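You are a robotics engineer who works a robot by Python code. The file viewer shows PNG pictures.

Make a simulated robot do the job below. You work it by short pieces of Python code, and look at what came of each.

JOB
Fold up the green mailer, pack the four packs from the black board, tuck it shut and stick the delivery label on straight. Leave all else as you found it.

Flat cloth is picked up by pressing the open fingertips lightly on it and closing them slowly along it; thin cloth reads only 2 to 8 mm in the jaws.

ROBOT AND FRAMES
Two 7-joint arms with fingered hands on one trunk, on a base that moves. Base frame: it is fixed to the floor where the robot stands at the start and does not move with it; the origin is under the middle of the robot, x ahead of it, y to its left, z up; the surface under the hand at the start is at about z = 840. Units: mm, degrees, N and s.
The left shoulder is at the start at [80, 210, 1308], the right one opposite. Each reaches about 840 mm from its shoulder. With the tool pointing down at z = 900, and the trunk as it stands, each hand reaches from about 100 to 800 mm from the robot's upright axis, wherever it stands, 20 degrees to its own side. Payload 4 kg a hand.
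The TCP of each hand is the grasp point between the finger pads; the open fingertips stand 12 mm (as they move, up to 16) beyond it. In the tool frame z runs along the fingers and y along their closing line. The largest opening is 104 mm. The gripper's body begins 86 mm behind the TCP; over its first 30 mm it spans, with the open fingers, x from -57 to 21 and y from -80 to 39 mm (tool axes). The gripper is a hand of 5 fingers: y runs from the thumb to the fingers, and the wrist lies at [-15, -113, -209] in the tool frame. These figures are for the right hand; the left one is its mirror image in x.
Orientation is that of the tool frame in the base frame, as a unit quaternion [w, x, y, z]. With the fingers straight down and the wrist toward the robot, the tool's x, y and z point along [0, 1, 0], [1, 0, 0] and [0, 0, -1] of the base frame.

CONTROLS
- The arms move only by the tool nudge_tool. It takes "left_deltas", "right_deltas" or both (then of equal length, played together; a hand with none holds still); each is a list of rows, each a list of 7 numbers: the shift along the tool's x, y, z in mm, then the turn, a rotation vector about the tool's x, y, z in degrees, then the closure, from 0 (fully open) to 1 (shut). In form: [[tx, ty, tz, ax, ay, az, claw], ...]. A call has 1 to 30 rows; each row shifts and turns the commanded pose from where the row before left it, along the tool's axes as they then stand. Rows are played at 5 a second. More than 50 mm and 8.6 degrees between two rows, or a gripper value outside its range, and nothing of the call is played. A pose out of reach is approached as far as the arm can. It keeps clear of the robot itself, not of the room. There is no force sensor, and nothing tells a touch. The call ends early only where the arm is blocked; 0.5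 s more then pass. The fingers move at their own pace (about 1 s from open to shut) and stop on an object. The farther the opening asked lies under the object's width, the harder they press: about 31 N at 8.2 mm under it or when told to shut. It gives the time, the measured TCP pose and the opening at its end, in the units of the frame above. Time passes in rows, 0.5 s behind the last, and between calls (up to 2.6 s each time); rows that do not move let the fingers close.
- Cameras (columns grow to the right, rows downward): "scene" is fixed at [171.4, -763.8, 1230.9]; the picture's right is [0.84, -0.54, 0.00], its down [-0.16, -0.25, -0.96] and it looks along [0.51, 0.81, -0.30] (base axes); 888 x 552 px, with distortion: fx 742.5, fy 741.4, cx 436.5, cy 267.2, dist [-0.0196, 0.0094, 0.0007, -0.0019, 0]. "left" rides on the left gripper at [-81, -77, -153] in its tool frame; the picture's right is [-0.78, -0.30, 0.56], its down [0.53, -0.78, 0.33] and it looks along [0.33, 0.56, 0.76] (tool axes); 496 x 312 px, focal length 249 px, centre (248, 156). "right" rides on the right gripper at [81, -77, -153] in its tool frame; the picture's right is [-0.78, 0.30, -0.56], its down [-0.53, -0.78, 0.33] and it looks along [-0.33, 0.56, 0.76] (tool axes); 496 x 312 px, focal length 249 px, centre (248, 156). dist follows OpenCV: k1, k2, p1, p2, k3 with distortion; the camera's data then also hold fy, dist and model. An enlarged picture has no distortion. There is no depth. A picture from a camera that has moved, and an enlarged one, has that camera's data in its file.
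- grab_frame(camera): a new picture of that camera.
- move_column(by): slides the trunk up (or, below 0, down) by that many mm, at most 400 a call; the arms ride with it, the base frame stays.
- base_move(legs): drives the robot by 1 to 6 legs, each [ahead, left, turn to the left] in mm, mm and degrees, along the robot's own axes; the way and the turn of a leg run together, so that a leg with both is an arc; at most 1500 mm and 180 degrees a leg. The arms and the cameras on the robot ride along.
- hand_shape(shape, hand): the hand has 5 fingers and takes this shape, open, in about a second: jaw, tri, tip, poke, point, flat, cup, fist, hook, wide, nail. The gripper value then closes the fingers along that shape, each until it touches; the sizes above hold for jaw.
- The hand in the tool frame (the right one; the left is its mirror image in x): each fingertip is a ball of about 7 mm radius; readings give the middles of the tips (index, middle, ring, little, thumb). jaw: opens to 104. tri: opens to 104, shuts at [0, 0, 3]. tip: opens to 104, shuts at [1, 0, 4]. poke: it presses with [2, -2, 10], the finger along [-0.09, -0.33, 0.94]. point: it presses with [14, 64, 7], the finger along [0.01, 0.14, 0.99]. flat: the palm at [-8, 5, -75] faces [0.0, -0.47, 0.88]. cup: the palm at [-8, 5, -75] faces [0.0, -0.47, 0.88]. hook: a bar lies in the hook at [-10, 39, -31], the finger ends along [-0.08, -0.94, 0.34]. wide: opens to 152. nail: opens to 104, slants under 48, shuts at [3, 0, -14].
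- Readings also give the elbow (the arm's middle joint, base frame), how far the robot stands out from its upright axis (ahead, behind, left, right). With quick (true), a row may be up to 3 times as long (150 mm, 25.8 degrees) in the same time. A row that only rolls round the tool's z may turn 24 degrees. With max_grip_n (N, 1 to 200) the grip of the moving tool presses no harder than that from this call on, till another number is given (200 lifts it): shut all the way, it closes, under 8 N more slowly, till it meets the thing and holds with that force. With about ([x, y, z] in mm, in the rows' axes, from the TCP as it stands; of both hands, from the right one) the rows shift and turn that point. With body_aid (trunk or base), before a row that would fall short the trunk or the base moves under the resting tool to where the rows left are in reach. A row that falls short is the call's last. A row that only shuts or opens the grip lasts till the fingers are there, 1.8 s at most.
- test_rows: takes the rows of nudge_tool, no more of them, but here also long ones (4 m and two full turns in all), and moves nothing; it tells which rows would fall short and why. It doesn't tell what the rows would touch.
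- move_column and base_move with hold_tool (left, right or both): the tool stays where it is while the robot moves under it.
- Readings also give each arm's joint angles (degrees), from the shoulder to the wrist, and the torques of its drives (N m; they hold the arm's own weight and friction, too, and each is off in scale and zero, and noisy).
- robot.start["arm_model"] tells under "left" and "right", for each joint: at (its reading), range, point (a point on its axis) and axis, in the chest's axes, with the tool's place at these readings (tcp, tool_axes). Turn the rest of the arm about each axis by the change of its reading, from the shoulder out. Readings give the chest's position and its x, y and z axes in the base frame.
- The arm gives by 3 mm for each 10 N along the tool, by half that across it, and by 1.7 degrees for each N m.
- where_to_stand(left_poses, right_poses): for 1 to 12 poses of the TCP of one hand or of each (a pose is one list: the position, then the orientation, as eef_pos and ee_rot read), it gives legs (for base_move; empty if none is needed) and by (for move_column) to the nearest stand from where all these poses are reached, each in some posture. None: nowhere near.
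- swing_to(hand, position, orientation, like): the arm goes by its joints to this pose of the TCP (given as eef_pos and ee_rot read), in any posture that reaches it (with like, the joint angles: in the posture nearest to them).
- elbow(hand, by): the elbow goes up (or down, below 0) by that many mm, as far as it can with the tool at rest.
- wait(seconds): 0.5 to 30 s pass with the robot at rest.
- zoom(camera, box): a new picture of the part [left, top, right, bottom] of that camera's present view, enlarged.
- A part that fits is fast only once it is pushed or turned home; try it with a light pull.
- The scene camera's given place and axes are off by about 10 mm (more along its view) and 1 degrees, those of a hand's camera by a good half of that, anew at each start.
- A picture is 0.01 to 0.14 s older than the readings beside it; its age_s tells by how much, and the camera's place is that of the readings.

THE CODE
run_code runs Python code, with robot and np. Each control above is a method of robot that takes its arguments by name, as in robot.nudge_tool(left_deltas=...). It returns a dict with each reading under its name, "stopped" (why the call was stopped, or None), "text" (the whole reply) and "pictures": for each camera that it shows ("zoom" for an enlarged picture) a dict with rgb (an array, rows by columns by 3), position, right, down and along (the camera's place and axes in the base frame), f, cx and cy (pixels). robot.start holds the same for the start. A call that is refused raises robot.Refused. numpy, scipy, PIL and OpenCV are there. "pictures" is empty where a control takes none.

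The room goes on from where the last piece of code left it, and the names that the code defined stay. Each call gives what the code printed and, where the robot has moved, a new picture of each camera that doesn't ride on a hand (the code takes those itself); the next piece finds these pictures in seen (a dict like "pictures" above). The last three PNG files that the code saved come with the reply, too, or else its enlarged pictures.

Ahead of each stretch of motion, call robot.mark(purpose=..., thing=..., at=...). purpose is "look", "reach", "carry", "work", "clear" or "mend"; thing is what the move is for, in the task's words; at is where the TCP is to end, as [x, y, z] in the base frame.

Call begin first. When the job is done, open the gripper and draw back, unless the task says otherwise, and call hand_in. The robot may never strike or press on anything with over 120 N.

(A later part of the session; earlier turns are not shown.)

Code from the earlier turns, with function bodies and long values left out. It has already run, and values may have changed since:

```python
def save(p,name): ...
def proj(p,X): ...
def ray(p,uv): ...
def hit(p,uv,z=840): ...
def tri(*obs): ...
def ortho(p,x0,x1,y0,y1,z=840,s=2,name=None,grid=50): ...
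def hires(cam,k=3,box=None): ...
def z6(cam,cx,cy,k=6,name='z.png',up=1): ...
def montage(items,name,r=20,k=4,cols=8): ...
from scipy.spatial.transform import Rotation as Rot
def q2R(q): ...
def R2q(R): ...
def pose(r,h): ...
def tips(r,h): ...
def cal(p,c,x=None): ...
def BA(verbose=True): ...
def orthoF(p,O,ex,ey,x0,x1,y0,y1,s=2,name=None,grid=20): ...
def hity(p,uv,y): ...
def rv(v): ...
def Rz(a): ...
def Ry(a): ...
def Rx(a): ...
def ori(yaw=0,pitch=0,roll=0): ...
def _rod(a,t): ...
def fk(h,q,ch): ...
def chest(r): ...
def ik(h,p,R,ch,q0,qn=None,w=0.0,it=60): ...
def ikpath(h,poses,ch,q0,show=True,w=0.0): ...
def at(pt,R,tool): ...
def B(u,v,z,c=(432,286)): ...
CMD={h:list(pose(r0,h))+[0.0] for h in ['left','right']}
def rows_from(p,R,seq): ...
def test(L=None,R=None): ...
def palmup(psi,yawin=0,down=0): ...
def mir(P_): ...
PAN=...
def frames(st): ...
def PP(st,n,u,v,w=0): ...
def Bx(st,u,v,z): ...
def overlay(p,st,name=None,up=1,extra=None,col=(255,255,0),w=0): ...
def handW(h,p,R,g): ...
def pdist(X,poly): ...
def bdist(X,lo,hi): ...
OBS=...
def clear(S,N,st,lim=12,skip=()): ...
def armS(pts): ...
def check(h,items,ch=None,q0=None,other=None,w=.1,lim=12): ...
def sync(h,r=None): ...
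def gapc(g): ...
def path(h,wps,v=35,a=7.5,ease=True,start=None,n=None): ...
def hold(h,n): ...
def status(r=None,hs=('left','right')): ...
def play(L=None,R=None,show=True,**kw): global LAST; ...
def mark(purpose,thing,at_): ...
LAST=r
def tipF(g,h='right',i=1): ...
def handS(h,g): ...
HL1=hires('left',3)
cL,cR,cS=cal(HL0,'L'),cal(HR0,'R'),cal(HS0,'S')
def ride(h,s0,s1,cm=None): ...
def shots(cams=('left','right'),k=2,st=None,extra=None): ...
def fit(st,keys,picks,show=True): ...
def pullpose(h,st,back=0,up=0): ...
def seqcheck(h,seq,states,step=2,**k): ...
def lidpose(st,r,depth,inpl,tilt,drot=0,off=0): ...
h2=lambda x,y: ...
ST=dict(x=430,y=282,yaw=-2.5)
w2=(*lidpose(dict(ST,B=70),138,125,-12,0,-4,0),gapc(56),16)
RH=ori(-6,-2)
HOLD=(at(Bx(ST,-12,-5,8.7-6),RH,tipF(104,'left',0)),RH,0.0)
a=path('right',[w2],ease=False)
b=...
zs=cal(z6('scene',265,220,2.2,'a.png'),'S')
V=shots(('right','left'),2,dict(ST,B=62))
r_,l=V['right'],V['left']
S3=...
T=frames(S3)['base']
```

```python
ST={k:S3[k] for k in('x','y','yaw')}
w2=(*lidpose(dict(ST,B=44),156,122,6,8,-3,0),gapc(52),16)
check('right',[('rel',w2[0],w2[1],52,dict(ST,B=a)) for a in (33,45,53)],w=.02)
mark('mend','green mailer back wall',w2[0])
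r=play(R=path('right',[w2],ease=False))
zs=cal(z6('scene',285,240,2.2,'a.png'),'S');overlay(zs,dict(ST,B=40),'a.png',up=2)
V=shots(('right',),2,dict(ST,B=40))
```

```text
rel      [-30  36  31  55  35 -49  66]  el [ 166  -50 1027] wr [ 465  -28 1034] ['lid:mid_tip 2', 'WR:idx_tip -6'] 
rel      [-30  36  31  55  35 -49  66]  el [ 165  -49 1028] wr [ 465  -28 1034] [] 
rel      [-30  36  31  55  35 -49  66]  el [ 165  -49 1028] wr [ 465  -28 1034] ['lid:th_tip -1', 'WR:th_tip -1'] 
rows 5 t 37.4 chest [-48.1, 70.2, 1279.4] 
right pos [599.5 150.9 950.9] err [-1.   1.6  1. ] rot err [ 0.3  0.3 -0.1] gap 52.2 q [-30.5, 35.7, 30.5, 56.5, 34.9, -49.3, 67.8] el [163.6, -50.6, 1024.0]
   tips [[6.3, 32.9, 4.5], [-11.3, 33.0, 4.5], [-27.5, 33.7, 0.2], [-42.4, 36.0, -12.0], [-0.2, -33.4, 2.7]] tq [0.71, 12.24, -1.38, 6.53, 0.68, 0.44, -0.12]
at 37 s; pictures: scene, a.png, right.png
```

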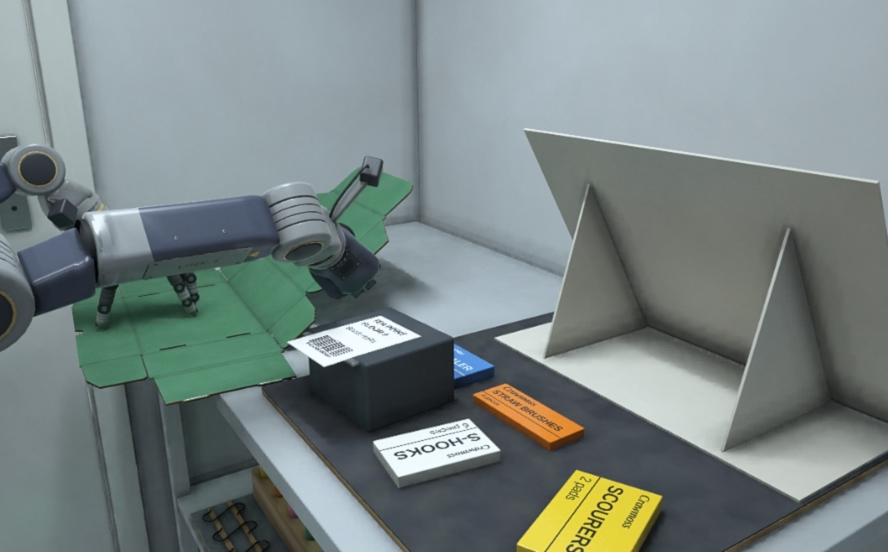

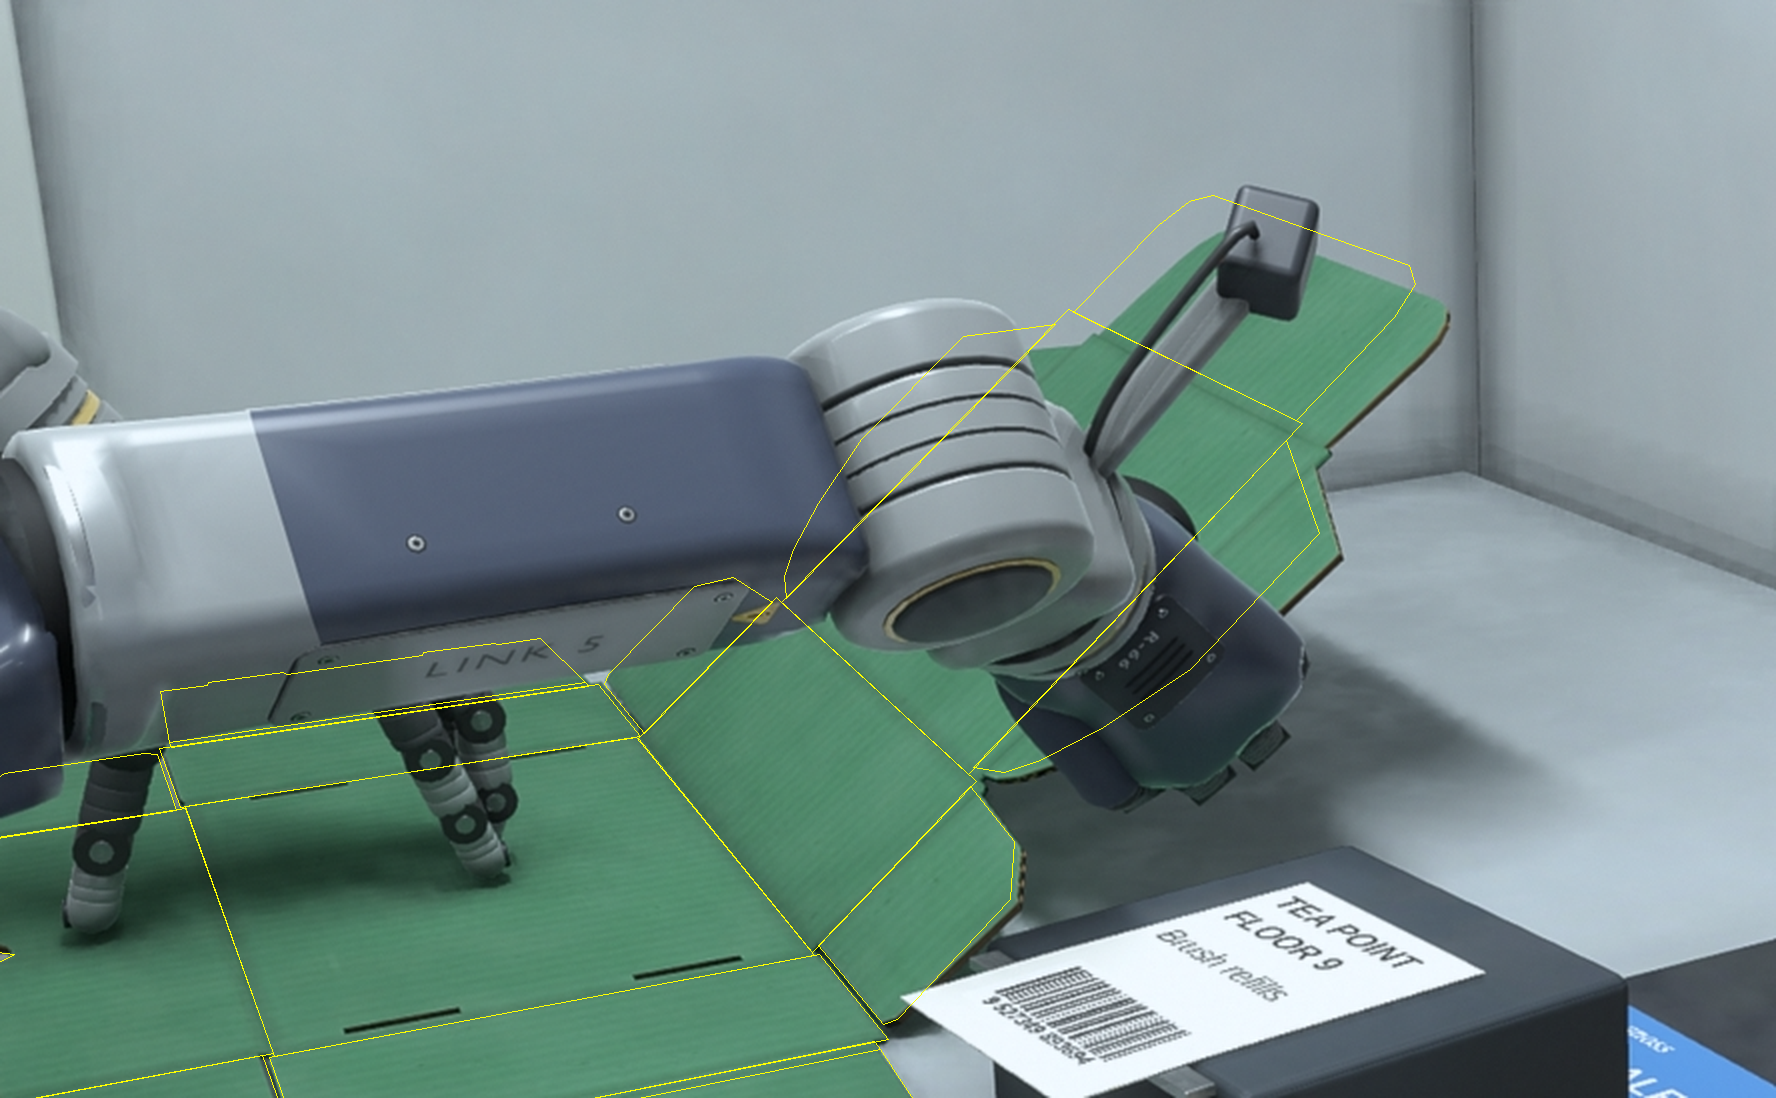

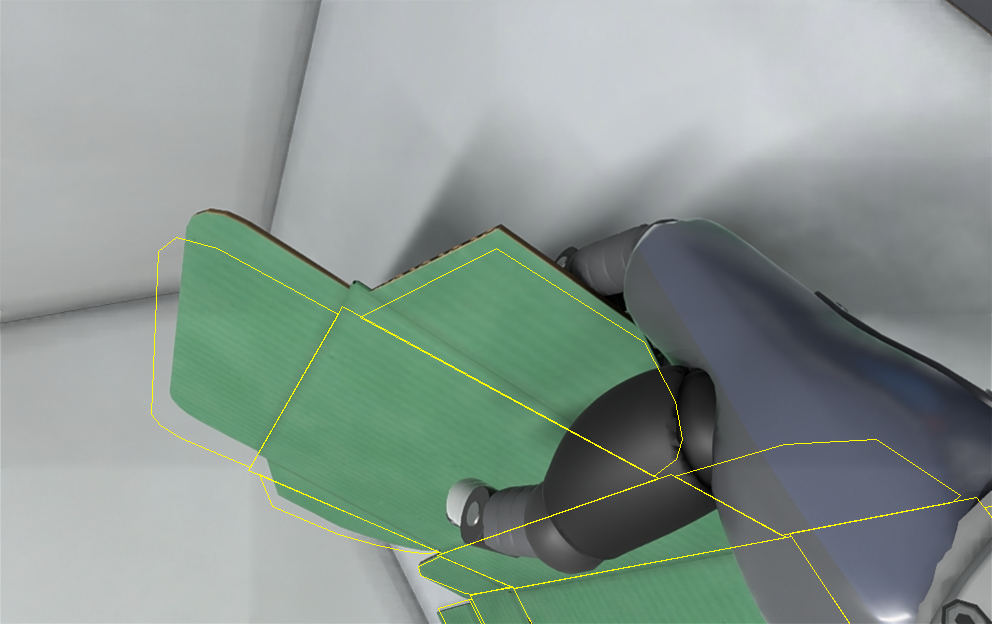

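```python
r_=V['right']
S3=fit(dict(ST,B=36),['B','lid','T','WR'],[('lid',(307,-112.5),zs,h2(1329,451)),('lid',(307,-112.5),r_,(355,285)),('lid',(307,112.5),r_,(264,458)),('WR',(277.5,-176),zs,h2(1338,555)),('WR',(277.5,-176),r_,(497,230)),('B',(152,-120.5),zs,h2(983,788)),('BR',(133.5,-194.5),zs,h2(1019,904)),('lid',(307,112.5),zs,h2(1092,334))])
T=frames(S3)['lid'];print(((tips(LAST,'right')-T[1])@T[0]).round(1))
print(clear(*handW('right',*pose(LAST,'right'),52),S3))
z6('right',300,135,4,'b.png',2);
```

```text
{'B': 35.87, 'lid': 0.88, 'T': 0.0, 'WR': 1.66} res mm [1.  1.1 5.2 0.7 2.  0.4 0.9 1.1]
[[ 242.  -121.2  -10.4]
 [ 224.5 -119.3  -11.7]
 [ 208.  -121.9  -12.9]
 [ 191.9 -132.6  -14.6]
 [ 231.9 -113.3   55. ]]
['lid:mid_tip 5', 'WR:mid 1']
at 37 s; pictures: b.png
```

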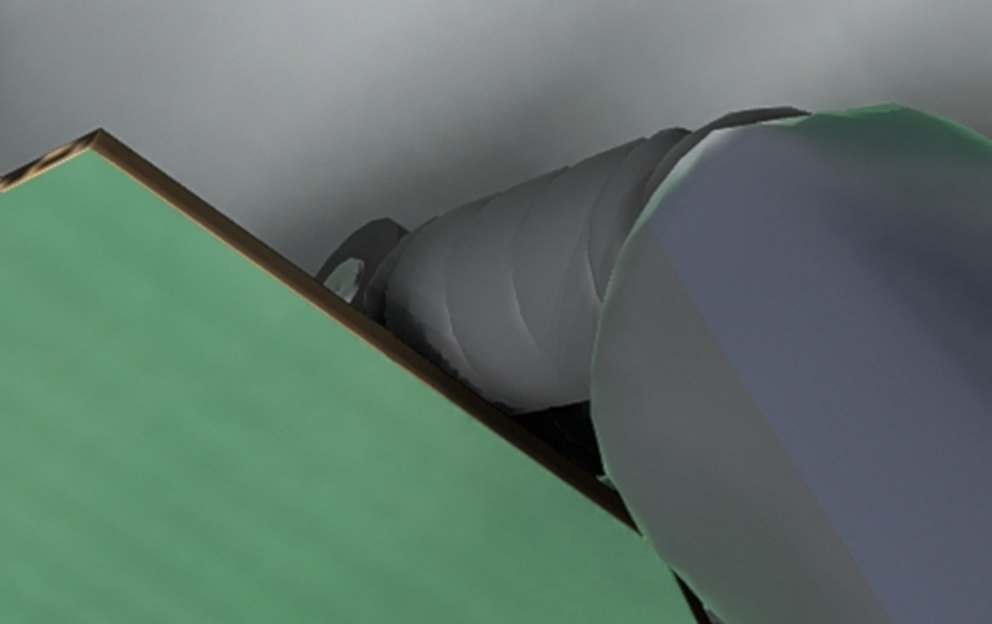

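```python
def touch(h,p,R,g,st,panel,side,panels=None,gapmm=0,only=None):
    "shift the hand along the panel's normal (side=-1: outer face) till it just touches"
    T=frames(st);n=T[panel][0][:,2]*side;p=np.array(p,float)
    for k in range(6):
        S,N=handW(h,p,R,g);best=None
        m=np.array([(only is None or any(x.startswith(o) for o in only)) for x in N])
        for q in (panels or [panel]):
            X=(S[m,:3]-T[q][1])@T[q][0];d=pdist(X,PAN[q][3])-S[m,3]
            ins=(X[:,2]*side<0)&(pdist(X*[1,1,0],PAN[q][3])<1e-6)
            d=np.where(ins,-np.abs(X[:,2])-1.5-S[m,3],d)
            if best is None or d.min()<best: best=d.min()
        p=p+n*(gapmm-best)
    return p
FING=('idx','mid','ring','lit')
def lidpush(a,r,v,inpl,tilt,dr,g):
    s=dict(ST,B=a);p,R=lidpose(s,r,-v,inpl,tilt,dr,-8.7);p=p-R@tipF(g)
    return touch('right',p,R,g,s,'lid',-1,['lid','WR','B','BR'],only=FING),R,g,s
K=[lidpush(*x) for x in [(50,150,-112,3,0,-4,36),(75,140,-112,-13,-8,-8,36),(100,130,-108,-22,-22,-10,60),(120,122,-105,-25,-45,-10,90),(140,116,-100,-25,-68,-8,104),(158,112,-98,-25,-84,-4,104),(169,110,-98,-25,-88,0,104)]]
RH=ori(-8,-1.5);HOLD=(at(Bx(ST,28,218,8.7-6.5),RH,tipF(90,'left',0)),RH,gapc(90))
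o=check('left',[(f'B{a}',HOLD[0]+[0,0,6],RH,90,dict(ST,B=a)) for a in (115,125,132,140,150,169)],w=.02,lim=20)
a_,b_=handW('left',HOLD[0],RH,90);c_,d_=armS(o[-1][1]);oth=(np.r_[a_,c_],b_+d_)
check('right',[(f"B{k[3]['B']}",*k) for k in K],w=.02,other=oth);
```

```text
B115     [ 34  23  13  78  24 -79 -55]  el [114 331 996] wr [ 312  545 1067] ['Lo:idx_tip 15', 'Ls:idx_tip 9', 'Li:mid_tip -1', 'table:mid_tip 2', 'wall:fore 5'] 
B125     [ 35  23  12  78  24 -79 -55]  el [113 332 996] wr [ 312  545 1067] ['Lo:idx_tip 15', 'Ls:idx_tip 9', 'Li:mid_tip -1', 'table:mid_tip 2', 'wall:fore 5'] 
B132     [ 35  23  12  78  24 -79 -55]  el [113 332 996] wr [ 312  545 1067] ['BL:idx 19', 'Lo:idx_tip 15', 'Ls:idx_tip 9', 'Li:mid_tip -1', 'WL:cam 17', 'table:mid_tip 2', 'wall:fore 5'] 
B140     [ 35  23  12  78  24 -79 -55]  el [113 332 996] wr [ 312  545 1067] ['BL:idx 17', 'Lo:idx_tip 15', 'Ls:idx_tip 9', 'Li:mid_tip -1', 'lid:cam 19', 'WL:cam 14', 'table:mid_tip 2', 'wall:fore 5'] 
B150     [ 35  23  12  78  24 -79 -55]  el [113 332 996] wr [ 312  545 1067] ['BL:idx 16', 'Lo:idx_tip 15', 'Ls:idx_tip 9', 'Li:mid_tip -1', 'T:fore 20', 'table:mid_tip 2', 'wall:fore 5'] 
B169     [ 35  23  12  78  24 -79 -55]  el [113 332 996] wr [ 312  545 1067] ['BL:idx 16', 'Lo:idx_tip 15', 'Ls:idx_tip 9', 'Li:mid_tip -1', 'table:mid_tip 2', 'wall:fore 5'] 
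B50      [-30  36  32  57  45 -55  54]  el [ 164  -52 1026] wr [ 464  -42 1036] ['lid:mid_tip 0', 'WR:ring_tip -0'] other fore-upper 264
B75      [-28  29  25  70  50 -62  35]  el [ 140  -72 1008] wr [ 435  -52 1060] ['lid:mid_tip 1', 'WR:ring_tip 0'] other fore-upper 282
B100     [-25  21  16  80  56 -67  15]  el [107 -99 992] wr [ 396  -57 1062] ['lid:mid_tip 0', 'WR:ring_tip 0'] other th_tip-cam 266
B120     [-21  23  13  77  56 -82  -4]  el [ 120 -101  996] wr [ 410  -62 1066] ['lid:mid_tip 0', 'WR:ring_tip 1'] other idx_tip-cam 247
B140     [-21  27   9  75  47 -92 -18]  el [ 139  -94 1004] wr [ 422  -33 1084] ['lid:mid_tip 0', 'WR:ring_tip 3'] other idx_tip-cam 235
B158     [-23  25   0  81  35 -89 -23]  el [130 -98 999] wr [ 390   14 1100] ['lid:mid_tip -0', 'WR:ring_tip 5'] other cam-upper 230
B169     [-22  18  -9  88  26 -79 -24]  el [  97 -116  988] wr [ 339   31 1088] ['lid:mid_tip 0', 'WR:ring_tip 6'] other cam-fore 190
at 37 s; pictures: none, as the robot has not moved
```

```python
def vline(*obs):
    A=[];b=[]
    for p,uv in obs:
        d=ray(p,uv);n=np.array([-d[1],d[0]]);n/=np.linalg.norm(n);A.append(n);b.append(n@p['position'][:2])
    return np.linalg.lstsq(np.array(A),np.array(b),rcond=None)[0].round(1)
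print('room corner',vline((cS,(836,200)),(cL,(190,222)),(cal(HL1,'L'),(130,290))))
for uv in [(185,330),(140,500),(128,440)]: print([hity(cS,uv,y).round(0) for y in (590,605)])
z6('scene',70,150,3,'a.png');
for u,v,yaw,pit,roll,g in [(0,226,0,-1.5,6,104),(-8,226,0,-1.5,6,104),(-8,230,2,-1.5,7,104)]:
    RH=ori(yaw,pit,roll);ph=at(Bx(ST,u,v,8.7),RH,tipF(g,'left',0));print(u,v,Bx(ST,u,v,0).round(0))
    o=check('left',[(f'B{a}',ph,RH,g,dict(ST,B=a)) for a in (124,132,140,148,156)],w=.02,lim=20)
```

```text
room corner [1004.5  606.8]
[array([ 361.,  590., 1023.]), array([ 363.,  605., 1021.])]
[array([307., 590., 885.]), array([308., 605., 881.])]
[array([305., 590., 937.]), array([307., 605., 934.])]
0 226 [440. 513. 842.]
B124     [ 31  13  15  90  19 -74 -49]  el [ 75 302 983] wr [ 273  511 1068] ['Ls:idx_tip 17', 'Li:idx_tip 0', 'table:idx_tip 3'] 
B132     [ 32  13  13  90  19 -74 -49]  el [ 74 303 983] wr [ 273  511 1068] ['Ls:idx_tip 17', 'Li:idx_tip 0', 'table:idx_tip 3'] 
B140     [ 32  13  13  90  19 -74 -49]  el [ 74 303 983] wr [ 273  511 1068] ['Ls:idx_tip 17', 'Li:idx_tip 0', 'lid:cam 8', 'WL:cam 16', 'T:cam -6', 'table:idx_tip 3'] 
B148     [ 32  13  13  90  19 -74 -49]  el [ 74 303 983] wr [ 273  511 1068] ['Ls:idx_tip 17', 'Li:idx_tip 0', 'lid:cam 17', 'WL:palm 19', 'T:cam 8', 'table:idx_tip 3'] 
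B156     [ 32  13  13  90  19 -74 -49]  el [ 74 303 983] wr [ 273  511 1068] ['Ls:idx_tip 17', 'Li:idx_tip 0', 'table:idx_tip 3'] 
-8 226 [432. 513. 842.]
B124     [ 32  12  15  91  19 -75 -50]  el [ 71 299 983] wr [ 265  512 1068] ['Ls:idx_tip 17', 'Li:idx_tip 0', 'table:idx_tip 3'] 
B132     [ 33  12  14  91  19 -74 -50]  el [ 70 300 982] wr [ 265  512 1068] ['Ls:idx_tip 17', 'Li:idx_tip 0', 'table:idx_tip 3'] 
B140     [ 33  12  14  91  19 -74 -50]  el [ 70 300 982] wr [ 265  512 1068] ['Ls:idx_tip 17', 'Li:idx_tip 0', 'lid:cam 15', 'WL:palm 18', 'T:cam -4', 'table:idx_tip 3'] 
B148     [ 33  12  14  91  19 -74 -50]  el [ 70 300 982] wr [ 265  512 1068] ['Ls:idx_tip 17', 'Li:idx_tip 0', 'lid:cam 19', 'WL:palm 19', 'T:cam 4', 'table:idx_tip 3'] 
B156     [ 33  12  14  91  19 -74 -50]  el [ 70 300 982] wr [ 265  512 1068] ['Ls:idx_tip 17', 'Li:idx_tip 0', 'table:idx_tip 3'] 
-8 230 [433. 517. 842.]
B124     [ 31  12  15  92  17 -73 -47]  el [ 68 297 982] wr [ 266  506 1068] ['Li:idx_tip 0', 'table:idx_tip 3'] 
B132     [ 32  12  14  92  18 -73 -47]  el [ 67 298 982] wr [ 266  506 1068] ['Li:idx_tip 0', 'table:idx_tip 3'] 
B140     [ 32  12  14  92  18 -73 -47]  el [ 67 298 982] wr [ 266  506 1068] ['Li:idx_tip 0', 'lid:cam 10', 'WL:cam 18', 'T:cam -7', 'table:idx_tip 3'] 
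B148     [ 32  12  14  92  18 -73 -47]  el [ 67 298 982] wr [ 266  506 1068] ['Li:idx_tip 0', 'lid:cam 16', 'WL:palm 18', 'T:cam 3', 'table:idx_tip 3'] 
B156     [ 32  12  14  92  18 -73 -47]  el [ 67 298 982] wr [ 266  506 1068] ['Li:idx_tip 0', 'table:idx_tip 3']
at 37 s; pictures: a.png
```

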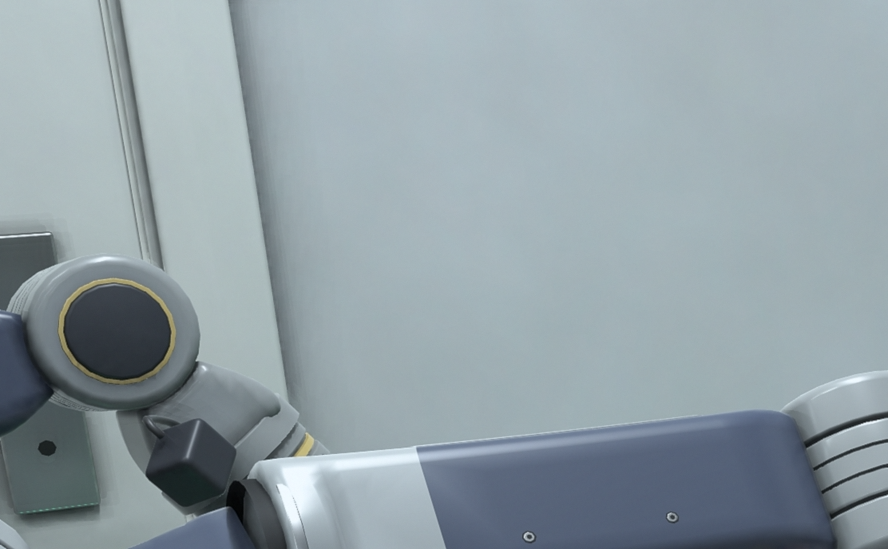

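```python
_handS=handS
def handS(h,g):
    S,N=_handS(h,g)
    for i,n in enumerate(N):
        if n=='wrist':S[i,3]=42
    return S,N
OBS['handle']=((90,545,1000),(265,610,1100));OBS['frame']=((305,588,0),(365,610,2000));OBS['wall']=((-1000,604,0),(2000,700,3000))
RF=ori(70,4)
def lidpush2(a,r,v,R,g):
    s=dict(ST,B=a);p=at(PP(s,'lid',79+r,v,-8.7),R,tipF(g,i=0))
    return touch('right',p,R,g,s,'lid',-1,['lid','WR','B','BR'],only=FING),R,g,s
def slerp(R0,R1,t): return R0@Rot.from_rotvec(Rot.from_matrix(R0.T@R1).as_rotvec()*t).as_matrix()
K=[lidpush(*x) for x in [(50,150,-112,3,0,-4,40),(70,138,-110,-12,-14,-8,60)]]
Ra=lidpush(88,120,-106,-24,-34,-12,90)[1]
K+=[lidpush2(88,126,-100,Ra,90),lidpush2(106,106,-95,slerp(Ra,RF,.5),104),lidpush2(125,92,-88,RF,104)]
K2=[lidpush2(a,92-(a-125)*0.12,-88,RF,104) for a in (136,147,158,169)]
Lnow=handW('left',*pose(LAST,'left'),100)
check('right',[(f"B{k[3]['B']}",*k) for k in K],w=.02,other=Lnow)
print([ (a,clear(*Lnow,dict(ST,B=a),20)) for a in (120,125,128)])
PARK=(np.array([205,432,905.]),ori(0,0),gapc(40))
o=check('left',[('up',CMD['left'][0]+[-15,5,30],CMD['left'][1],90,dict(ST,B=125))]+[(f'park{a}',PARK[0],PARK[1],40,dict(ST,B=a)) for a in (135,147,158,169)],w=.02,lim=25)
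a_,b_=handW('left',PARK[0],PARK[1],40);c_,d_=armS(o[-1][1]);oth=(np.r_[a_,c_],b_+d_)
check('right',[(f"B{k[3]['B']}",*k) for k in K+K2],w=.02,other=oth);
```

```text
B50      [-30  35  32  58  45 -55  54]  el [ 162  -52 1025] wr [ 463  -42 1037] ['lid:mid_tip 0', 'WR:ring_tip -0'] other fore-cam 185
B70      [-26  34  30  62  51 -71  33]  el [ 164  -63 1022] wr [ 463  -66 1054] ['lid:mid_tip 0', 'WR:ring_tip 0'] other th_tip-palm 160
B88      [-22  39  28  55  49 -89  15]  el [ 189  -65 1037] wr [ 489  -74 1059] ['lid:mid_tip 0', 'WR:ring_tip 0'] other mid_tip-idx 133
B106     [-22  36  15  66  41 -89 -17]  el [ 176  -76 1025] wr [ 463  -38 1103] ['lid:idx_tip -0', 'WR:mid_tip 8'] other idx_tip-idx 101
B125     [-20  29  -4  80  31 -79 -44]  el [ 148  -99 1007] wr [ 402   14 1122] ['lid:idx_tip -0'] other idx_tip-idx 75
[(120, ['base:mid_tip 1', 'F:th_tip 2', 'table:mid_tip 4']), (125, ['base:mid_tip 1', 'F:th_tip 2', 'table:mid_tip 4']), (128, ['base:mid_tip 1', 'F:th_tip 2', 'lid:mid 17', 'T:wrist 18', 'table:mid_tip 4'])]
up       [ 12  -9  -1 116  10 -73 -17]  el [-35 267 986] wr [ 241  321 1093] ['base:mid_tip 24', 'lid:mid 22'] 
park135  [ 35 -18  28 125  40 -88 -54]  el [-54 211 999] wr [  92  447 1114] ['handle:fore 49'] 
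park147  [ 37 -17  26 125  39 -88 -55]  el [-50 208 998] wr [  92  447 1114] ['handle:fore 49'] 
park158  [ 38 -17  26 125  39 -89 -55]  el [-49 208 998] wr [  92  447 1114] ['T:idx 8', 'handle:fore 49'] 
park169  [ 38 -17  26 125  39 -89 -55]  el [-49 208 998] wr [  92  447 1114] ['T:idx_tip 11', 'handle:fore 49'] 
B50      [-30  35  32  58  45 -55  54]  el [ 162  -52 1025] wr [ 463  -42 1037] ['lid:mid_tip 0', 'WR:ring_tip -0'] other fore-fore 221
B70      [-26  34  30  62  51 -71  33]  el [ 164  -63 1022] wr [ 463  -66 1054] ['lid:mid_tip 0', 'WR:ring_tip 0'] other fore-fore 230
B88      [-22  39  28  55  49 -89  15]  el [ 189  -65 1037] wr [ 489  -74 1059] ['lid:mid_tip 0', 'WR:ring_tip 0'] other upper-upper 244
B106     [-22  36  15  66  41 -89 -17]  el [ 176  -76 1025] wr [ 463  -38 1103] ['lid:idx_tip -0', 'WR:mid_tip 8'] other upper-upper 246
B125     [-20  29  -4  80  31 -79 -44]  el [ 148  -99 1007] wr [ 402   14 1122] ['lid:idx_tip -0'] other fore-fore 249
B136     [-19  26  -7  82  31 -77 -43]  el [ 137 -107 1001] wr [ 389   15 1111] ['B:mid_tip 12', 'lid:idx_tip 0'] other fore-fore 250
B147     [-18  23  -8  83  31 -75 -43]  el [ 125 -111  996] wr [ 378   16 1098] ['B:mid_tip 9', 'lid:idx_tip -0'] other fore-fore 248
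B158     [-18  21  -9  83  31 -73 -44]  el [ 115 -115  992] wr [ 369   17 1083] ['B:mid_tip 6', 'lid:idx_tip 0'] other fore-fore 247
B169     [-18  19  -9  82  31 -71 -45]  el [ 107 -118  990] wr [ 364   17 1067] ['B:mid_tip 3', 'Ro:th_tip 10', 'Rs:th_tip 9', 'Ri:th_tip 9', 'lid:idx_tip 0'] other fore-fore 246
at 37 s; pictures: none, as the robot has not moved
```

```python
K[-1]=lidpush2(130,92,-88,RF,104)
wps=[(k[0],k[1],gapc(k[2]),18) for k in K]
a=path('right',wps,a=7.5);print(len(a))
mark('work','green mailer back wall',wps[-1][0])
r=play(R=a)
status(r,['left'])
zs=cal(z6('scene',200,250,2.2,'a.png'),'S');overlay(zs,dict(ST,B=130),'a.png',up=2)
V=shots(('right',),2,dict(ST,B=130))
```

```text
24
rows 24 t 42.6 chest [-48.4, 70.5, 1279.4] 
right pos [424.  141.4 918.9] err [-0.8  1.5  2. ] rot err [ 0.1  0.1 -0.1] gap 95.9 q [-21.3, 27.0, -2.6, 82.2, 30.1, -79.3, -43.6] el [140.6, -98.0, 1000.2]
   tips [[5.5, 50.4, 3.9], [-10.3, 58.4, 4.4], [-27.8, 60.4, 0.9], [-43.2, 55.9, -17.1], [0.1, -60.2, 2.4]] tq [1.28, 8.71, 0.27, 5.25, 0.49, -0.04, -0.14]
left pos [361.2 288.2 854.8] err [ 1.3 -1.4  5. ] rot err [ 0.1 -1.6  0.3] gap 98.8 q [12.9, -9.1, -3.7, 110.7, 8.8, -66.2, -16.2] el [-34.2, 263.2, 985.3]
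   tips [[-5.9, 57.7, 3.2], [11.4, 59.1, 3.5], [27.7, 58.8, 0.2], [43.2, 57.0, -18.9], [-0.6, -58.6, 1.9]] tq [-1.26, -0.48, -0.29, 2.88, -0.05, -0.15, 0.01]
at 43 s; pictures: scene, a.png, right.png
```

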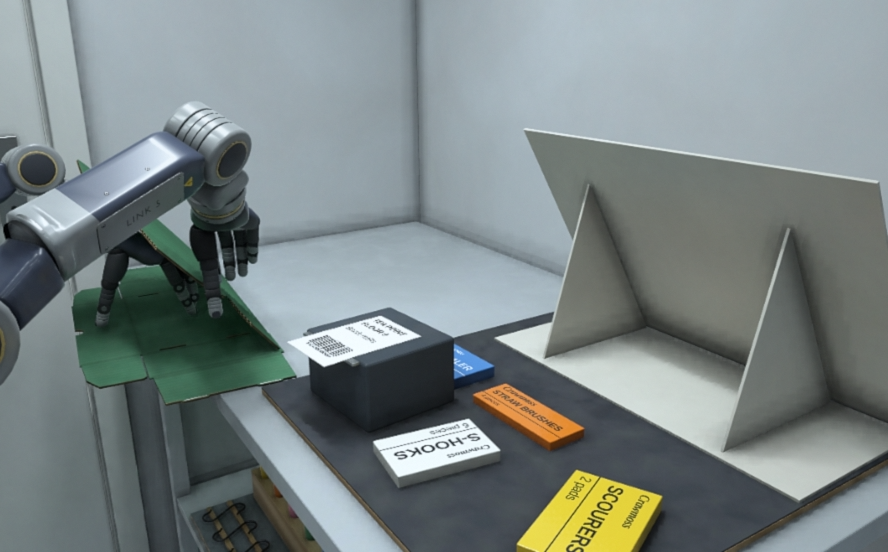

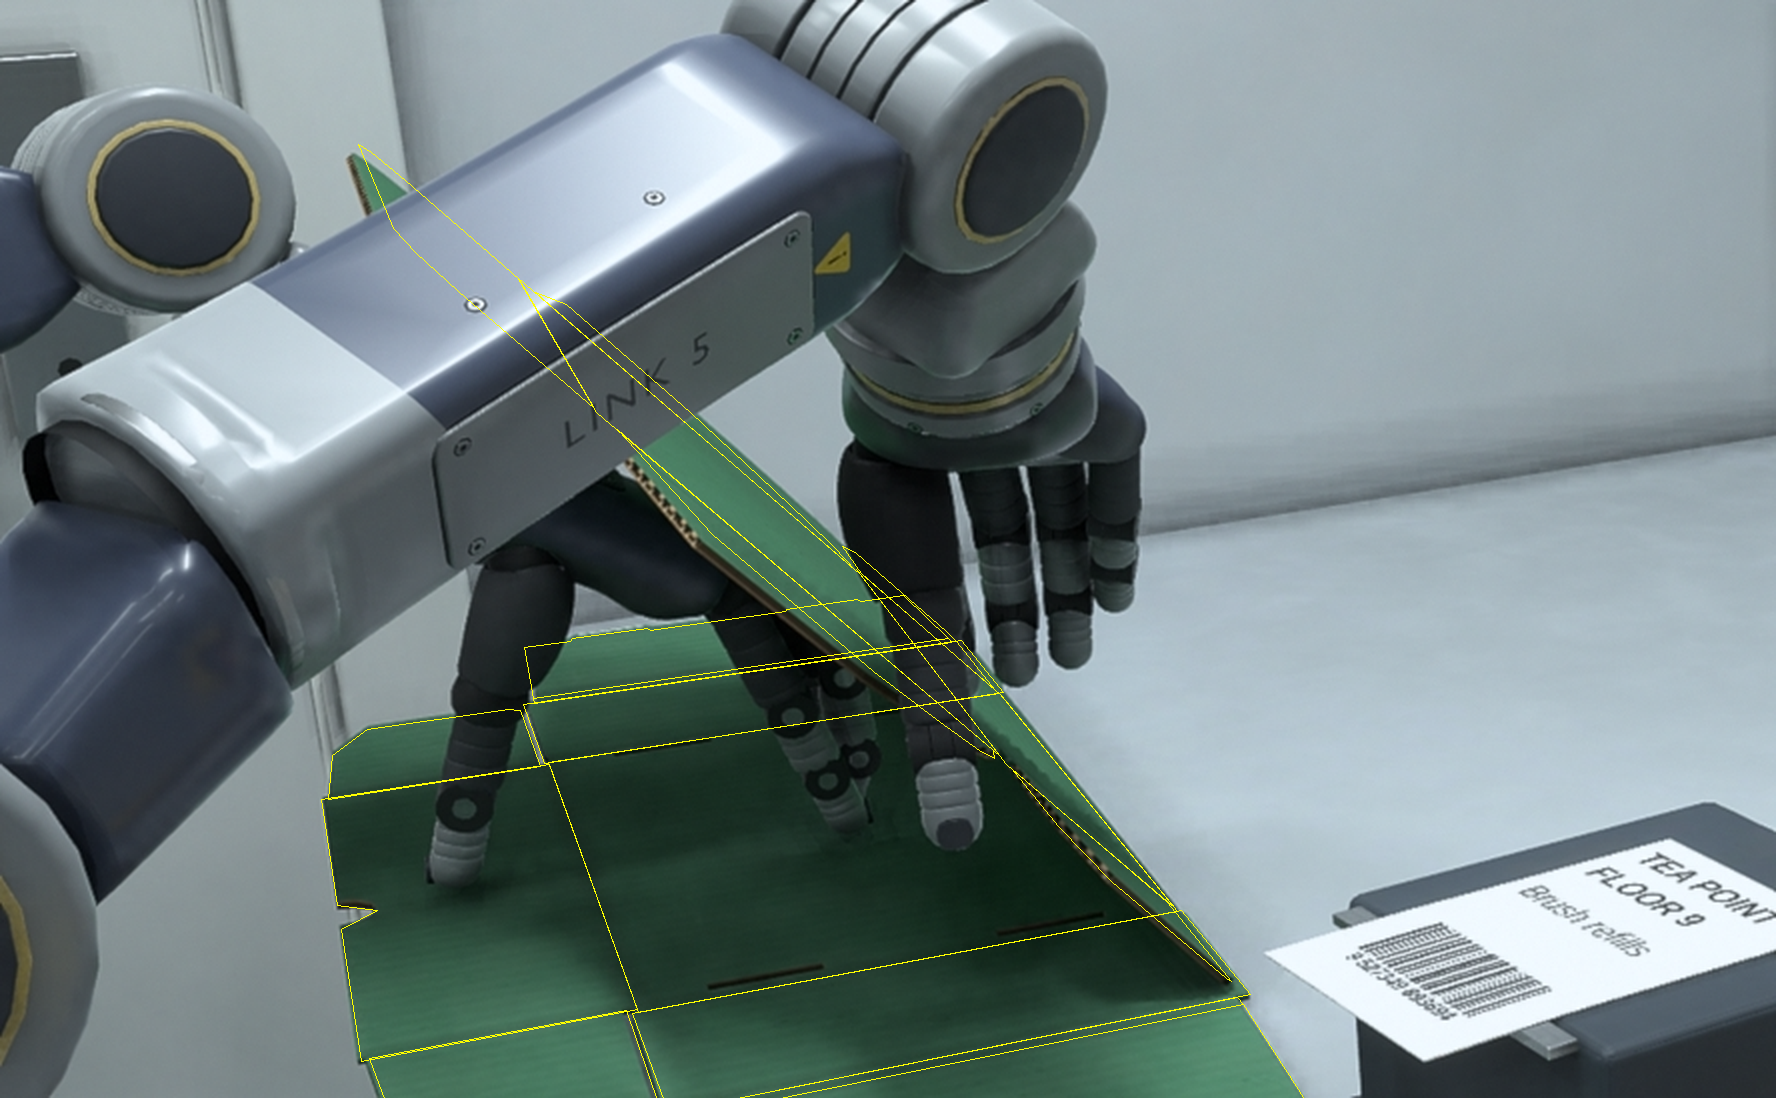

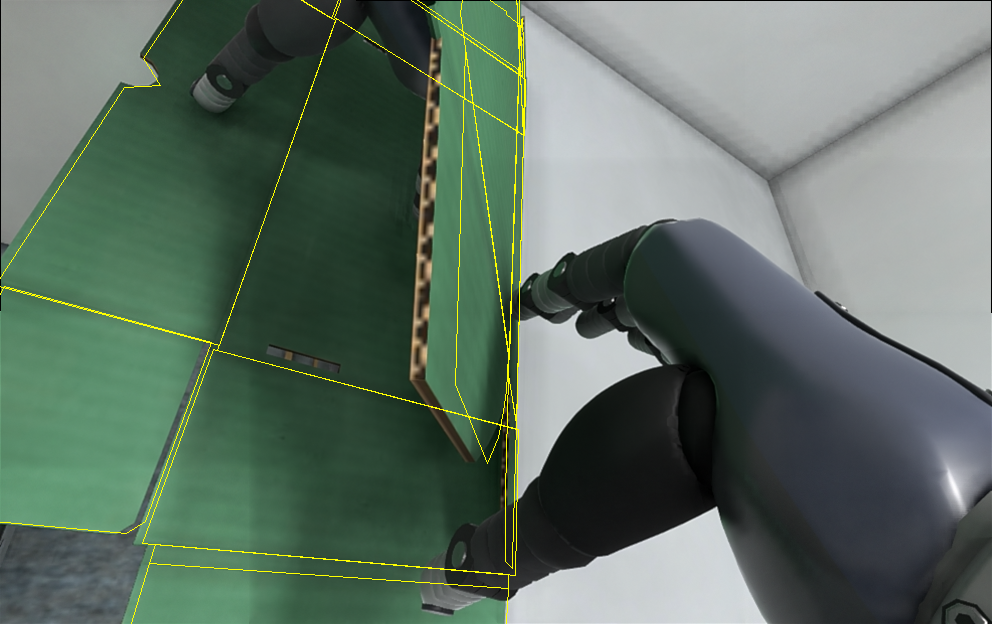

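```python
PARK=(np.array([198,440,900.]),ori(12,0),gapc(40))
Lw=[(CMD['left'][0]+[-1,0,10],CMD['left'][1],0,6),(CMD['left'][0]+[-45,18,26],CMD['left'][1],gapc(90),25),PARK+(38,)]
a=path('left',Lw,ease=False);print(len(a))
K2=[lidpush2(x,92-(x-130)*0.13,-88,RF,104) for x in (140,150,160,170)]
b=hold('right',3)+path('right',[(k[0],k[1],0,7) for k in K2]);print(len(b))
sts=[dict(ST,B=131+max(0,(i-4))*39/(len(b)-5)) for i in range(len(a))]
seqcheck('left',a,sts,step=1,w=.02)
test(L=a)
```

```text
9
14
0        [ 11  -8  -2 110   9 -68 -16]  el [-29 269 985] wr [ 256  316 1068] ['base:mid_tip -1', 'F:th_tip 4', 'lid:ring 9', 'T:wrist -1', 'table:mid_tip 2'] 
1        [ 11  -8  -2 111   9 -70 -16]  el [-29 269 985] wr [ 254  316 1074] ['base:mid_tip 5', 'F:th_tip 10', 'lid:ring 6', 'T:wrist -3', 'table:mid_tip 8'] 
2        [ 12 -11   0 115  11 -71 -18]  el [-44 264 988] wr [ 235  323 1082] ['T:wrist 8'] 
3        [ 14 -15   2 119  14 -72 -22]  el [-64 256 995] wr [ 210  334 1089] [] 
4        [ 16 -19   5 123  17 -73 -26]  el [ -80  246 1001] wr [ 187  348 1095] [] 
5        [ 20 -22   9 125  21 -73 -31]  el [ -91  233 1008] wr [ 163  364 1100] [] 
6        [ 25 -24  14 127  26 -74 -35]  el [ -96  217 1014] wr [ 137  384 1104] [] 
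7        [ 31 -25  19 128  31 -76 -40]  el [ -90  202 1015] wr [ 111  406 1107] [] 
8        [ 37 -23  25 127  35 -79 -44]  el [ -71  194 1010] wr [  84  431 1109] [] 
every row is in reach
left fingertips at the last pose, as now bent (base frame): [[255.0, 445.0, 897.0], [252.0, 462.0, 896.0], [249.0, 478.0, 900.0], [244.0, 493.0, 919.0], [139.0, 426.0, 898.0]]
at 43 s; pictures: scene
```

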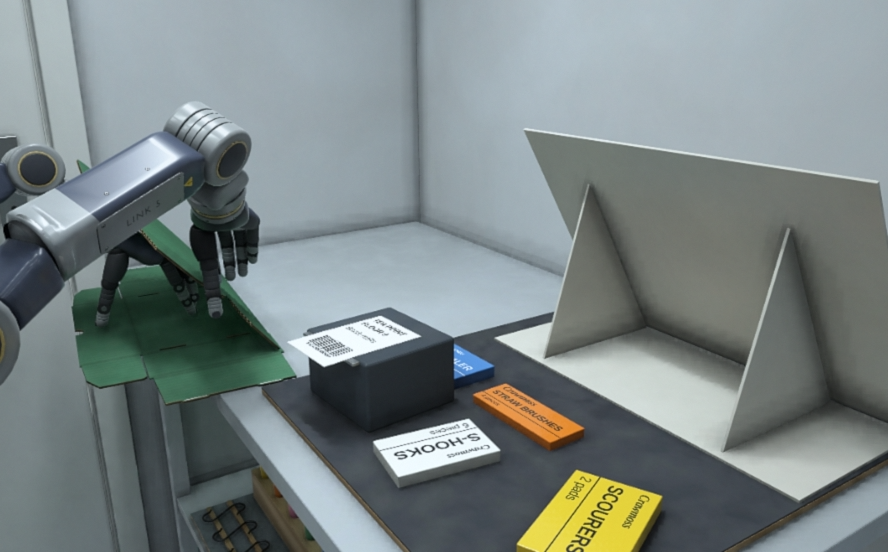

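```python
b=hold('right',4)+path('right',[(k[0],k[1],0,7) for k in K2])
mark('work','green mailer back wall',K2[-1][0])
r=play(L=a,R=b)
zs=cal(z6('scene',200,270,2.2,'a.png'),'S');overlay(zs,dict(ST,B=170),'a.png',up=2)
V=shots(('right','left'),2,dict(ST,B=170))
```

```text
rows 15 t 47.0 chest [-49.8, 67.9, 1280.6] 
left pos [197.1 438.5 899.1] err [-0.9 -1.5 -0.9] rot err [ 0.1  0.1 -0.4] gap 38.4 q [31.0, -24.0, 29.5, 126.6, 36.9, -77.6, -42.8] el [-84.3, 197.7, 1011.9]
   tips [[-6.3, 26.0, 3.6], [10.6, 26.6, 4.1], [27.6, 27.9, -0.2], [42.8, 30.1, -11.9], [0.9, -28.0, 3.0]] tq [-0.8, -1.12, 0.77, 7.22, 0.49, 0.59, 0.05]
right pos [398.5 143.7 881.7] err [ 5.1  1.1 17.2] rot err [ 3.6 -1.9 -1.1] gap 100.9 q [-22.2, 18.0, -2.7, 84.7, 32.0, -69.8, -46.3] el [100.7, -112.3, 990.0]
   tips [[6.8, 52.5, 4.1], [-11.6, 60.0, 4.2], [-27.8, 60.4, 0.9], [-43.2, 55.9, -17.1], [0.1, -60.2, 2.4]] tq [-3.03, -3.76, -3.86, -5.46, -1.59, -3.38, -0.29]
at 52 s; pictures: scene, a.png, right.png, left.png
```

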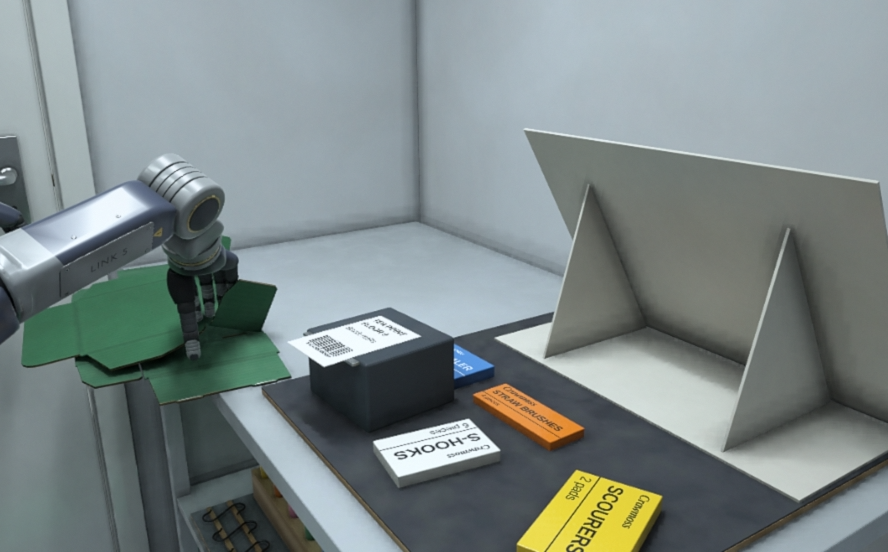

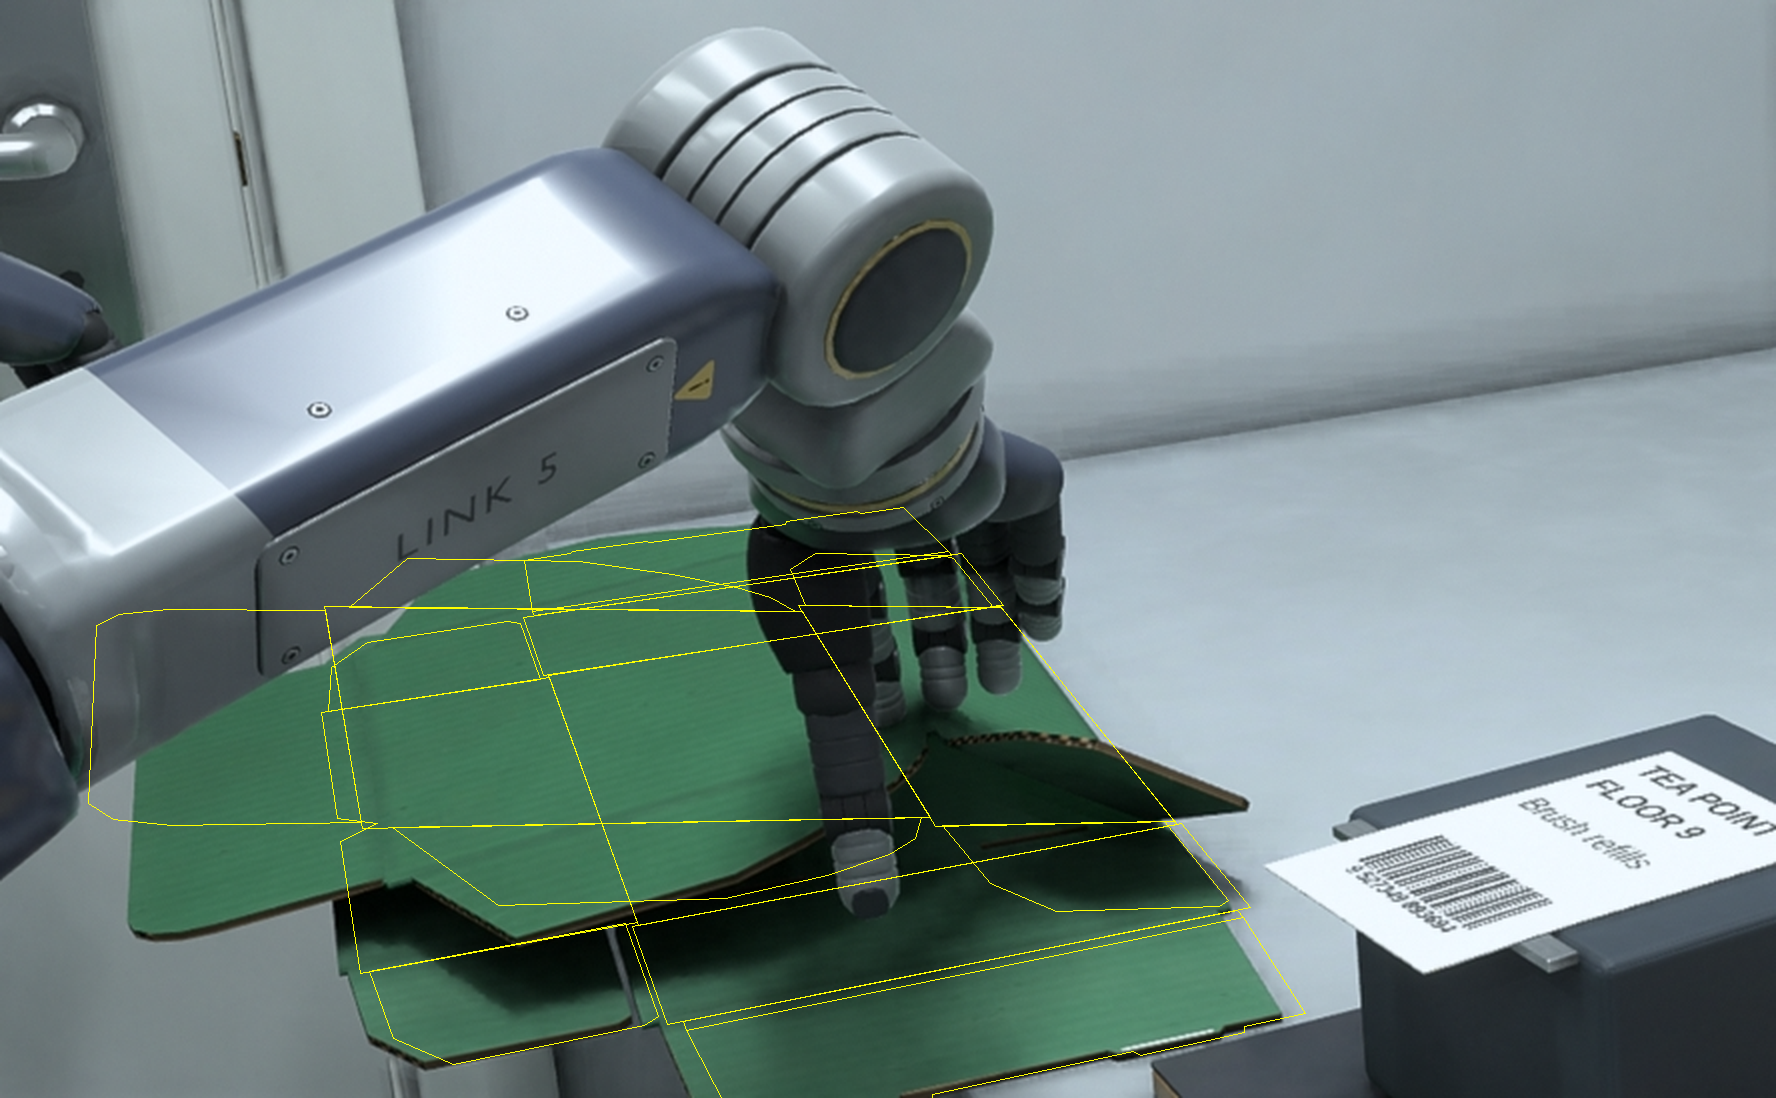

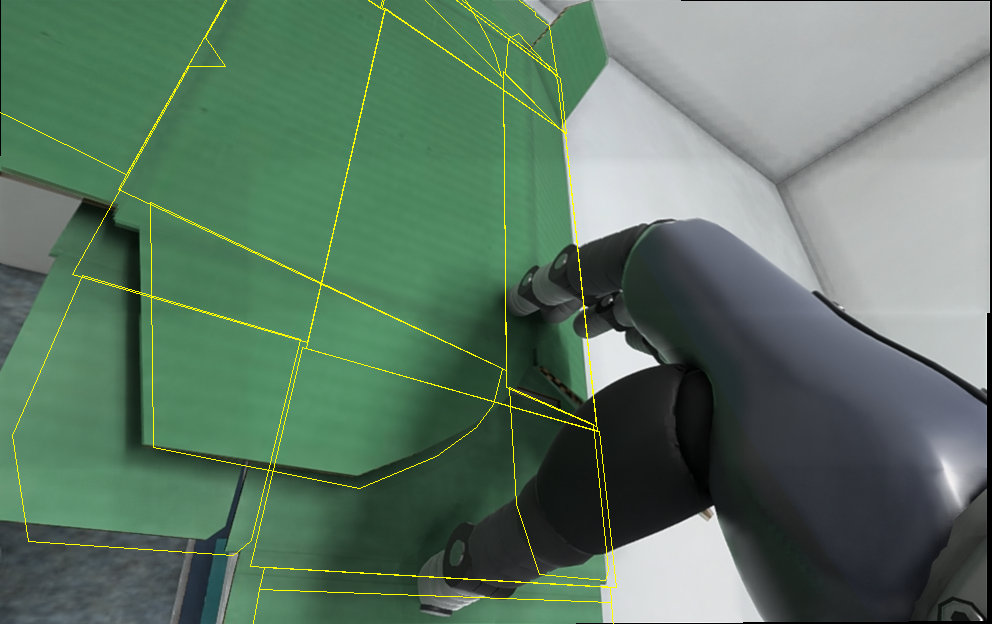

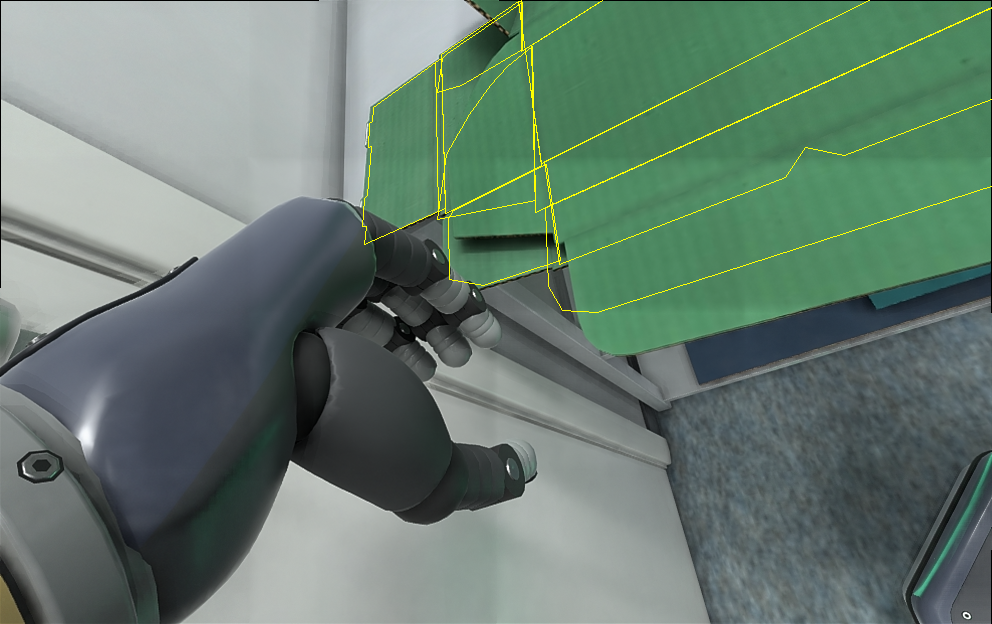

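```python
r_,l=V['right'],V['left']
S4=fit(dict(ST,B=150,lid=35,BR=-50),['x','y','yaw','B','lid','BR'],[('lid',(307,-112.5,-1.5),zs,h2(388,882)),('WR',(277.5,-176,-1.5),zs,h2(516,938)),('B',(152,-120.5,-1.5),zs,h2(935,738)),('BR',(133.5,-194.5,0),zs,h2(1095,742)),('BR',(84,-193,0),zs,h2(1248,803)),('Ri',(73,-273.6),zs,h2(1282,1015)),('FR',(-133.5,-194.5),zs,h2(424,1063)),('base',(58,-119),zs,h2(1088,829)),('WR',(277.5,-176,-1.5),r_,(143,442)),('lid',(307,-112.5,-1.5),r_,(114,222)),('B',(152,-120.5,-1.5),r_,(535,365)),('Li',(73,273.6),l,(369,105)),('FL',(-133.5,194.5),l,(447,280))])
ST={k:S4[k] for k in('x','y','yaw')}
K2=[lidpush2(x,90,-88,RF,104) for x in (140,128)]
print([k[0] for k in K2],pose(LAST,'right')[0])
mark('mend','green mailer back wall',K2[-1][0])
r=play(R=path('right',[(K2[0][0]+[-2,0,-12],RF,0,12),(K2[0][0],RF,0,9),(K2[1][0],RF,0,9)],ease=False))
zs=cal(z6('scene',200,250,2.2,'a.png'),'S');overlay(zs,dict(ST,B=128),'a.png',up=2)
V=shots(('right','left'),1,dict(ST,B=128))
```

```text
{'x': 416.81, 'y': 288.92, 'yaw': -5.74, 'B': 150.96, 'lid': 35.02, 'BR': -25.66} res mm [3.9 3.2 3.4 1.9 2.3 1.1 1.  0.6 3.8 2.9 5.4 3.5 1.9]
[array([409.00314349, 142.20782666, 905.39131375]), array([423.72685507, 140.72782264, 917.15306488])] [398.5 143.7 881.7]
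rows 7 t 54.9 chest [-46.8, 70.0, 1278.7] 
right pos [421.8 140.4 917.8] err [-1.9 -0.3  0.6] rot err [ 0.1 -0.  -0.2] gap 101.4 q [-21.0, 26.5, -3.1, 82.6, 30.1, -79.3, -43.3] el [135.2, -99.0, 1002.0]
   tips [[6.5, 59.2, 1.2], [-11.4, 58.1, 3.5], [-27.8, 60.4, 0.9], [-43.2, 55.9, -17.1], [0.1, -60.2, 2.4]] tq [1.05, 9.68, 0.19, 5.91, 0.68, 0.43, -0.1]
at 55 s; pictures: scene, a.png, right.png, left.png
```

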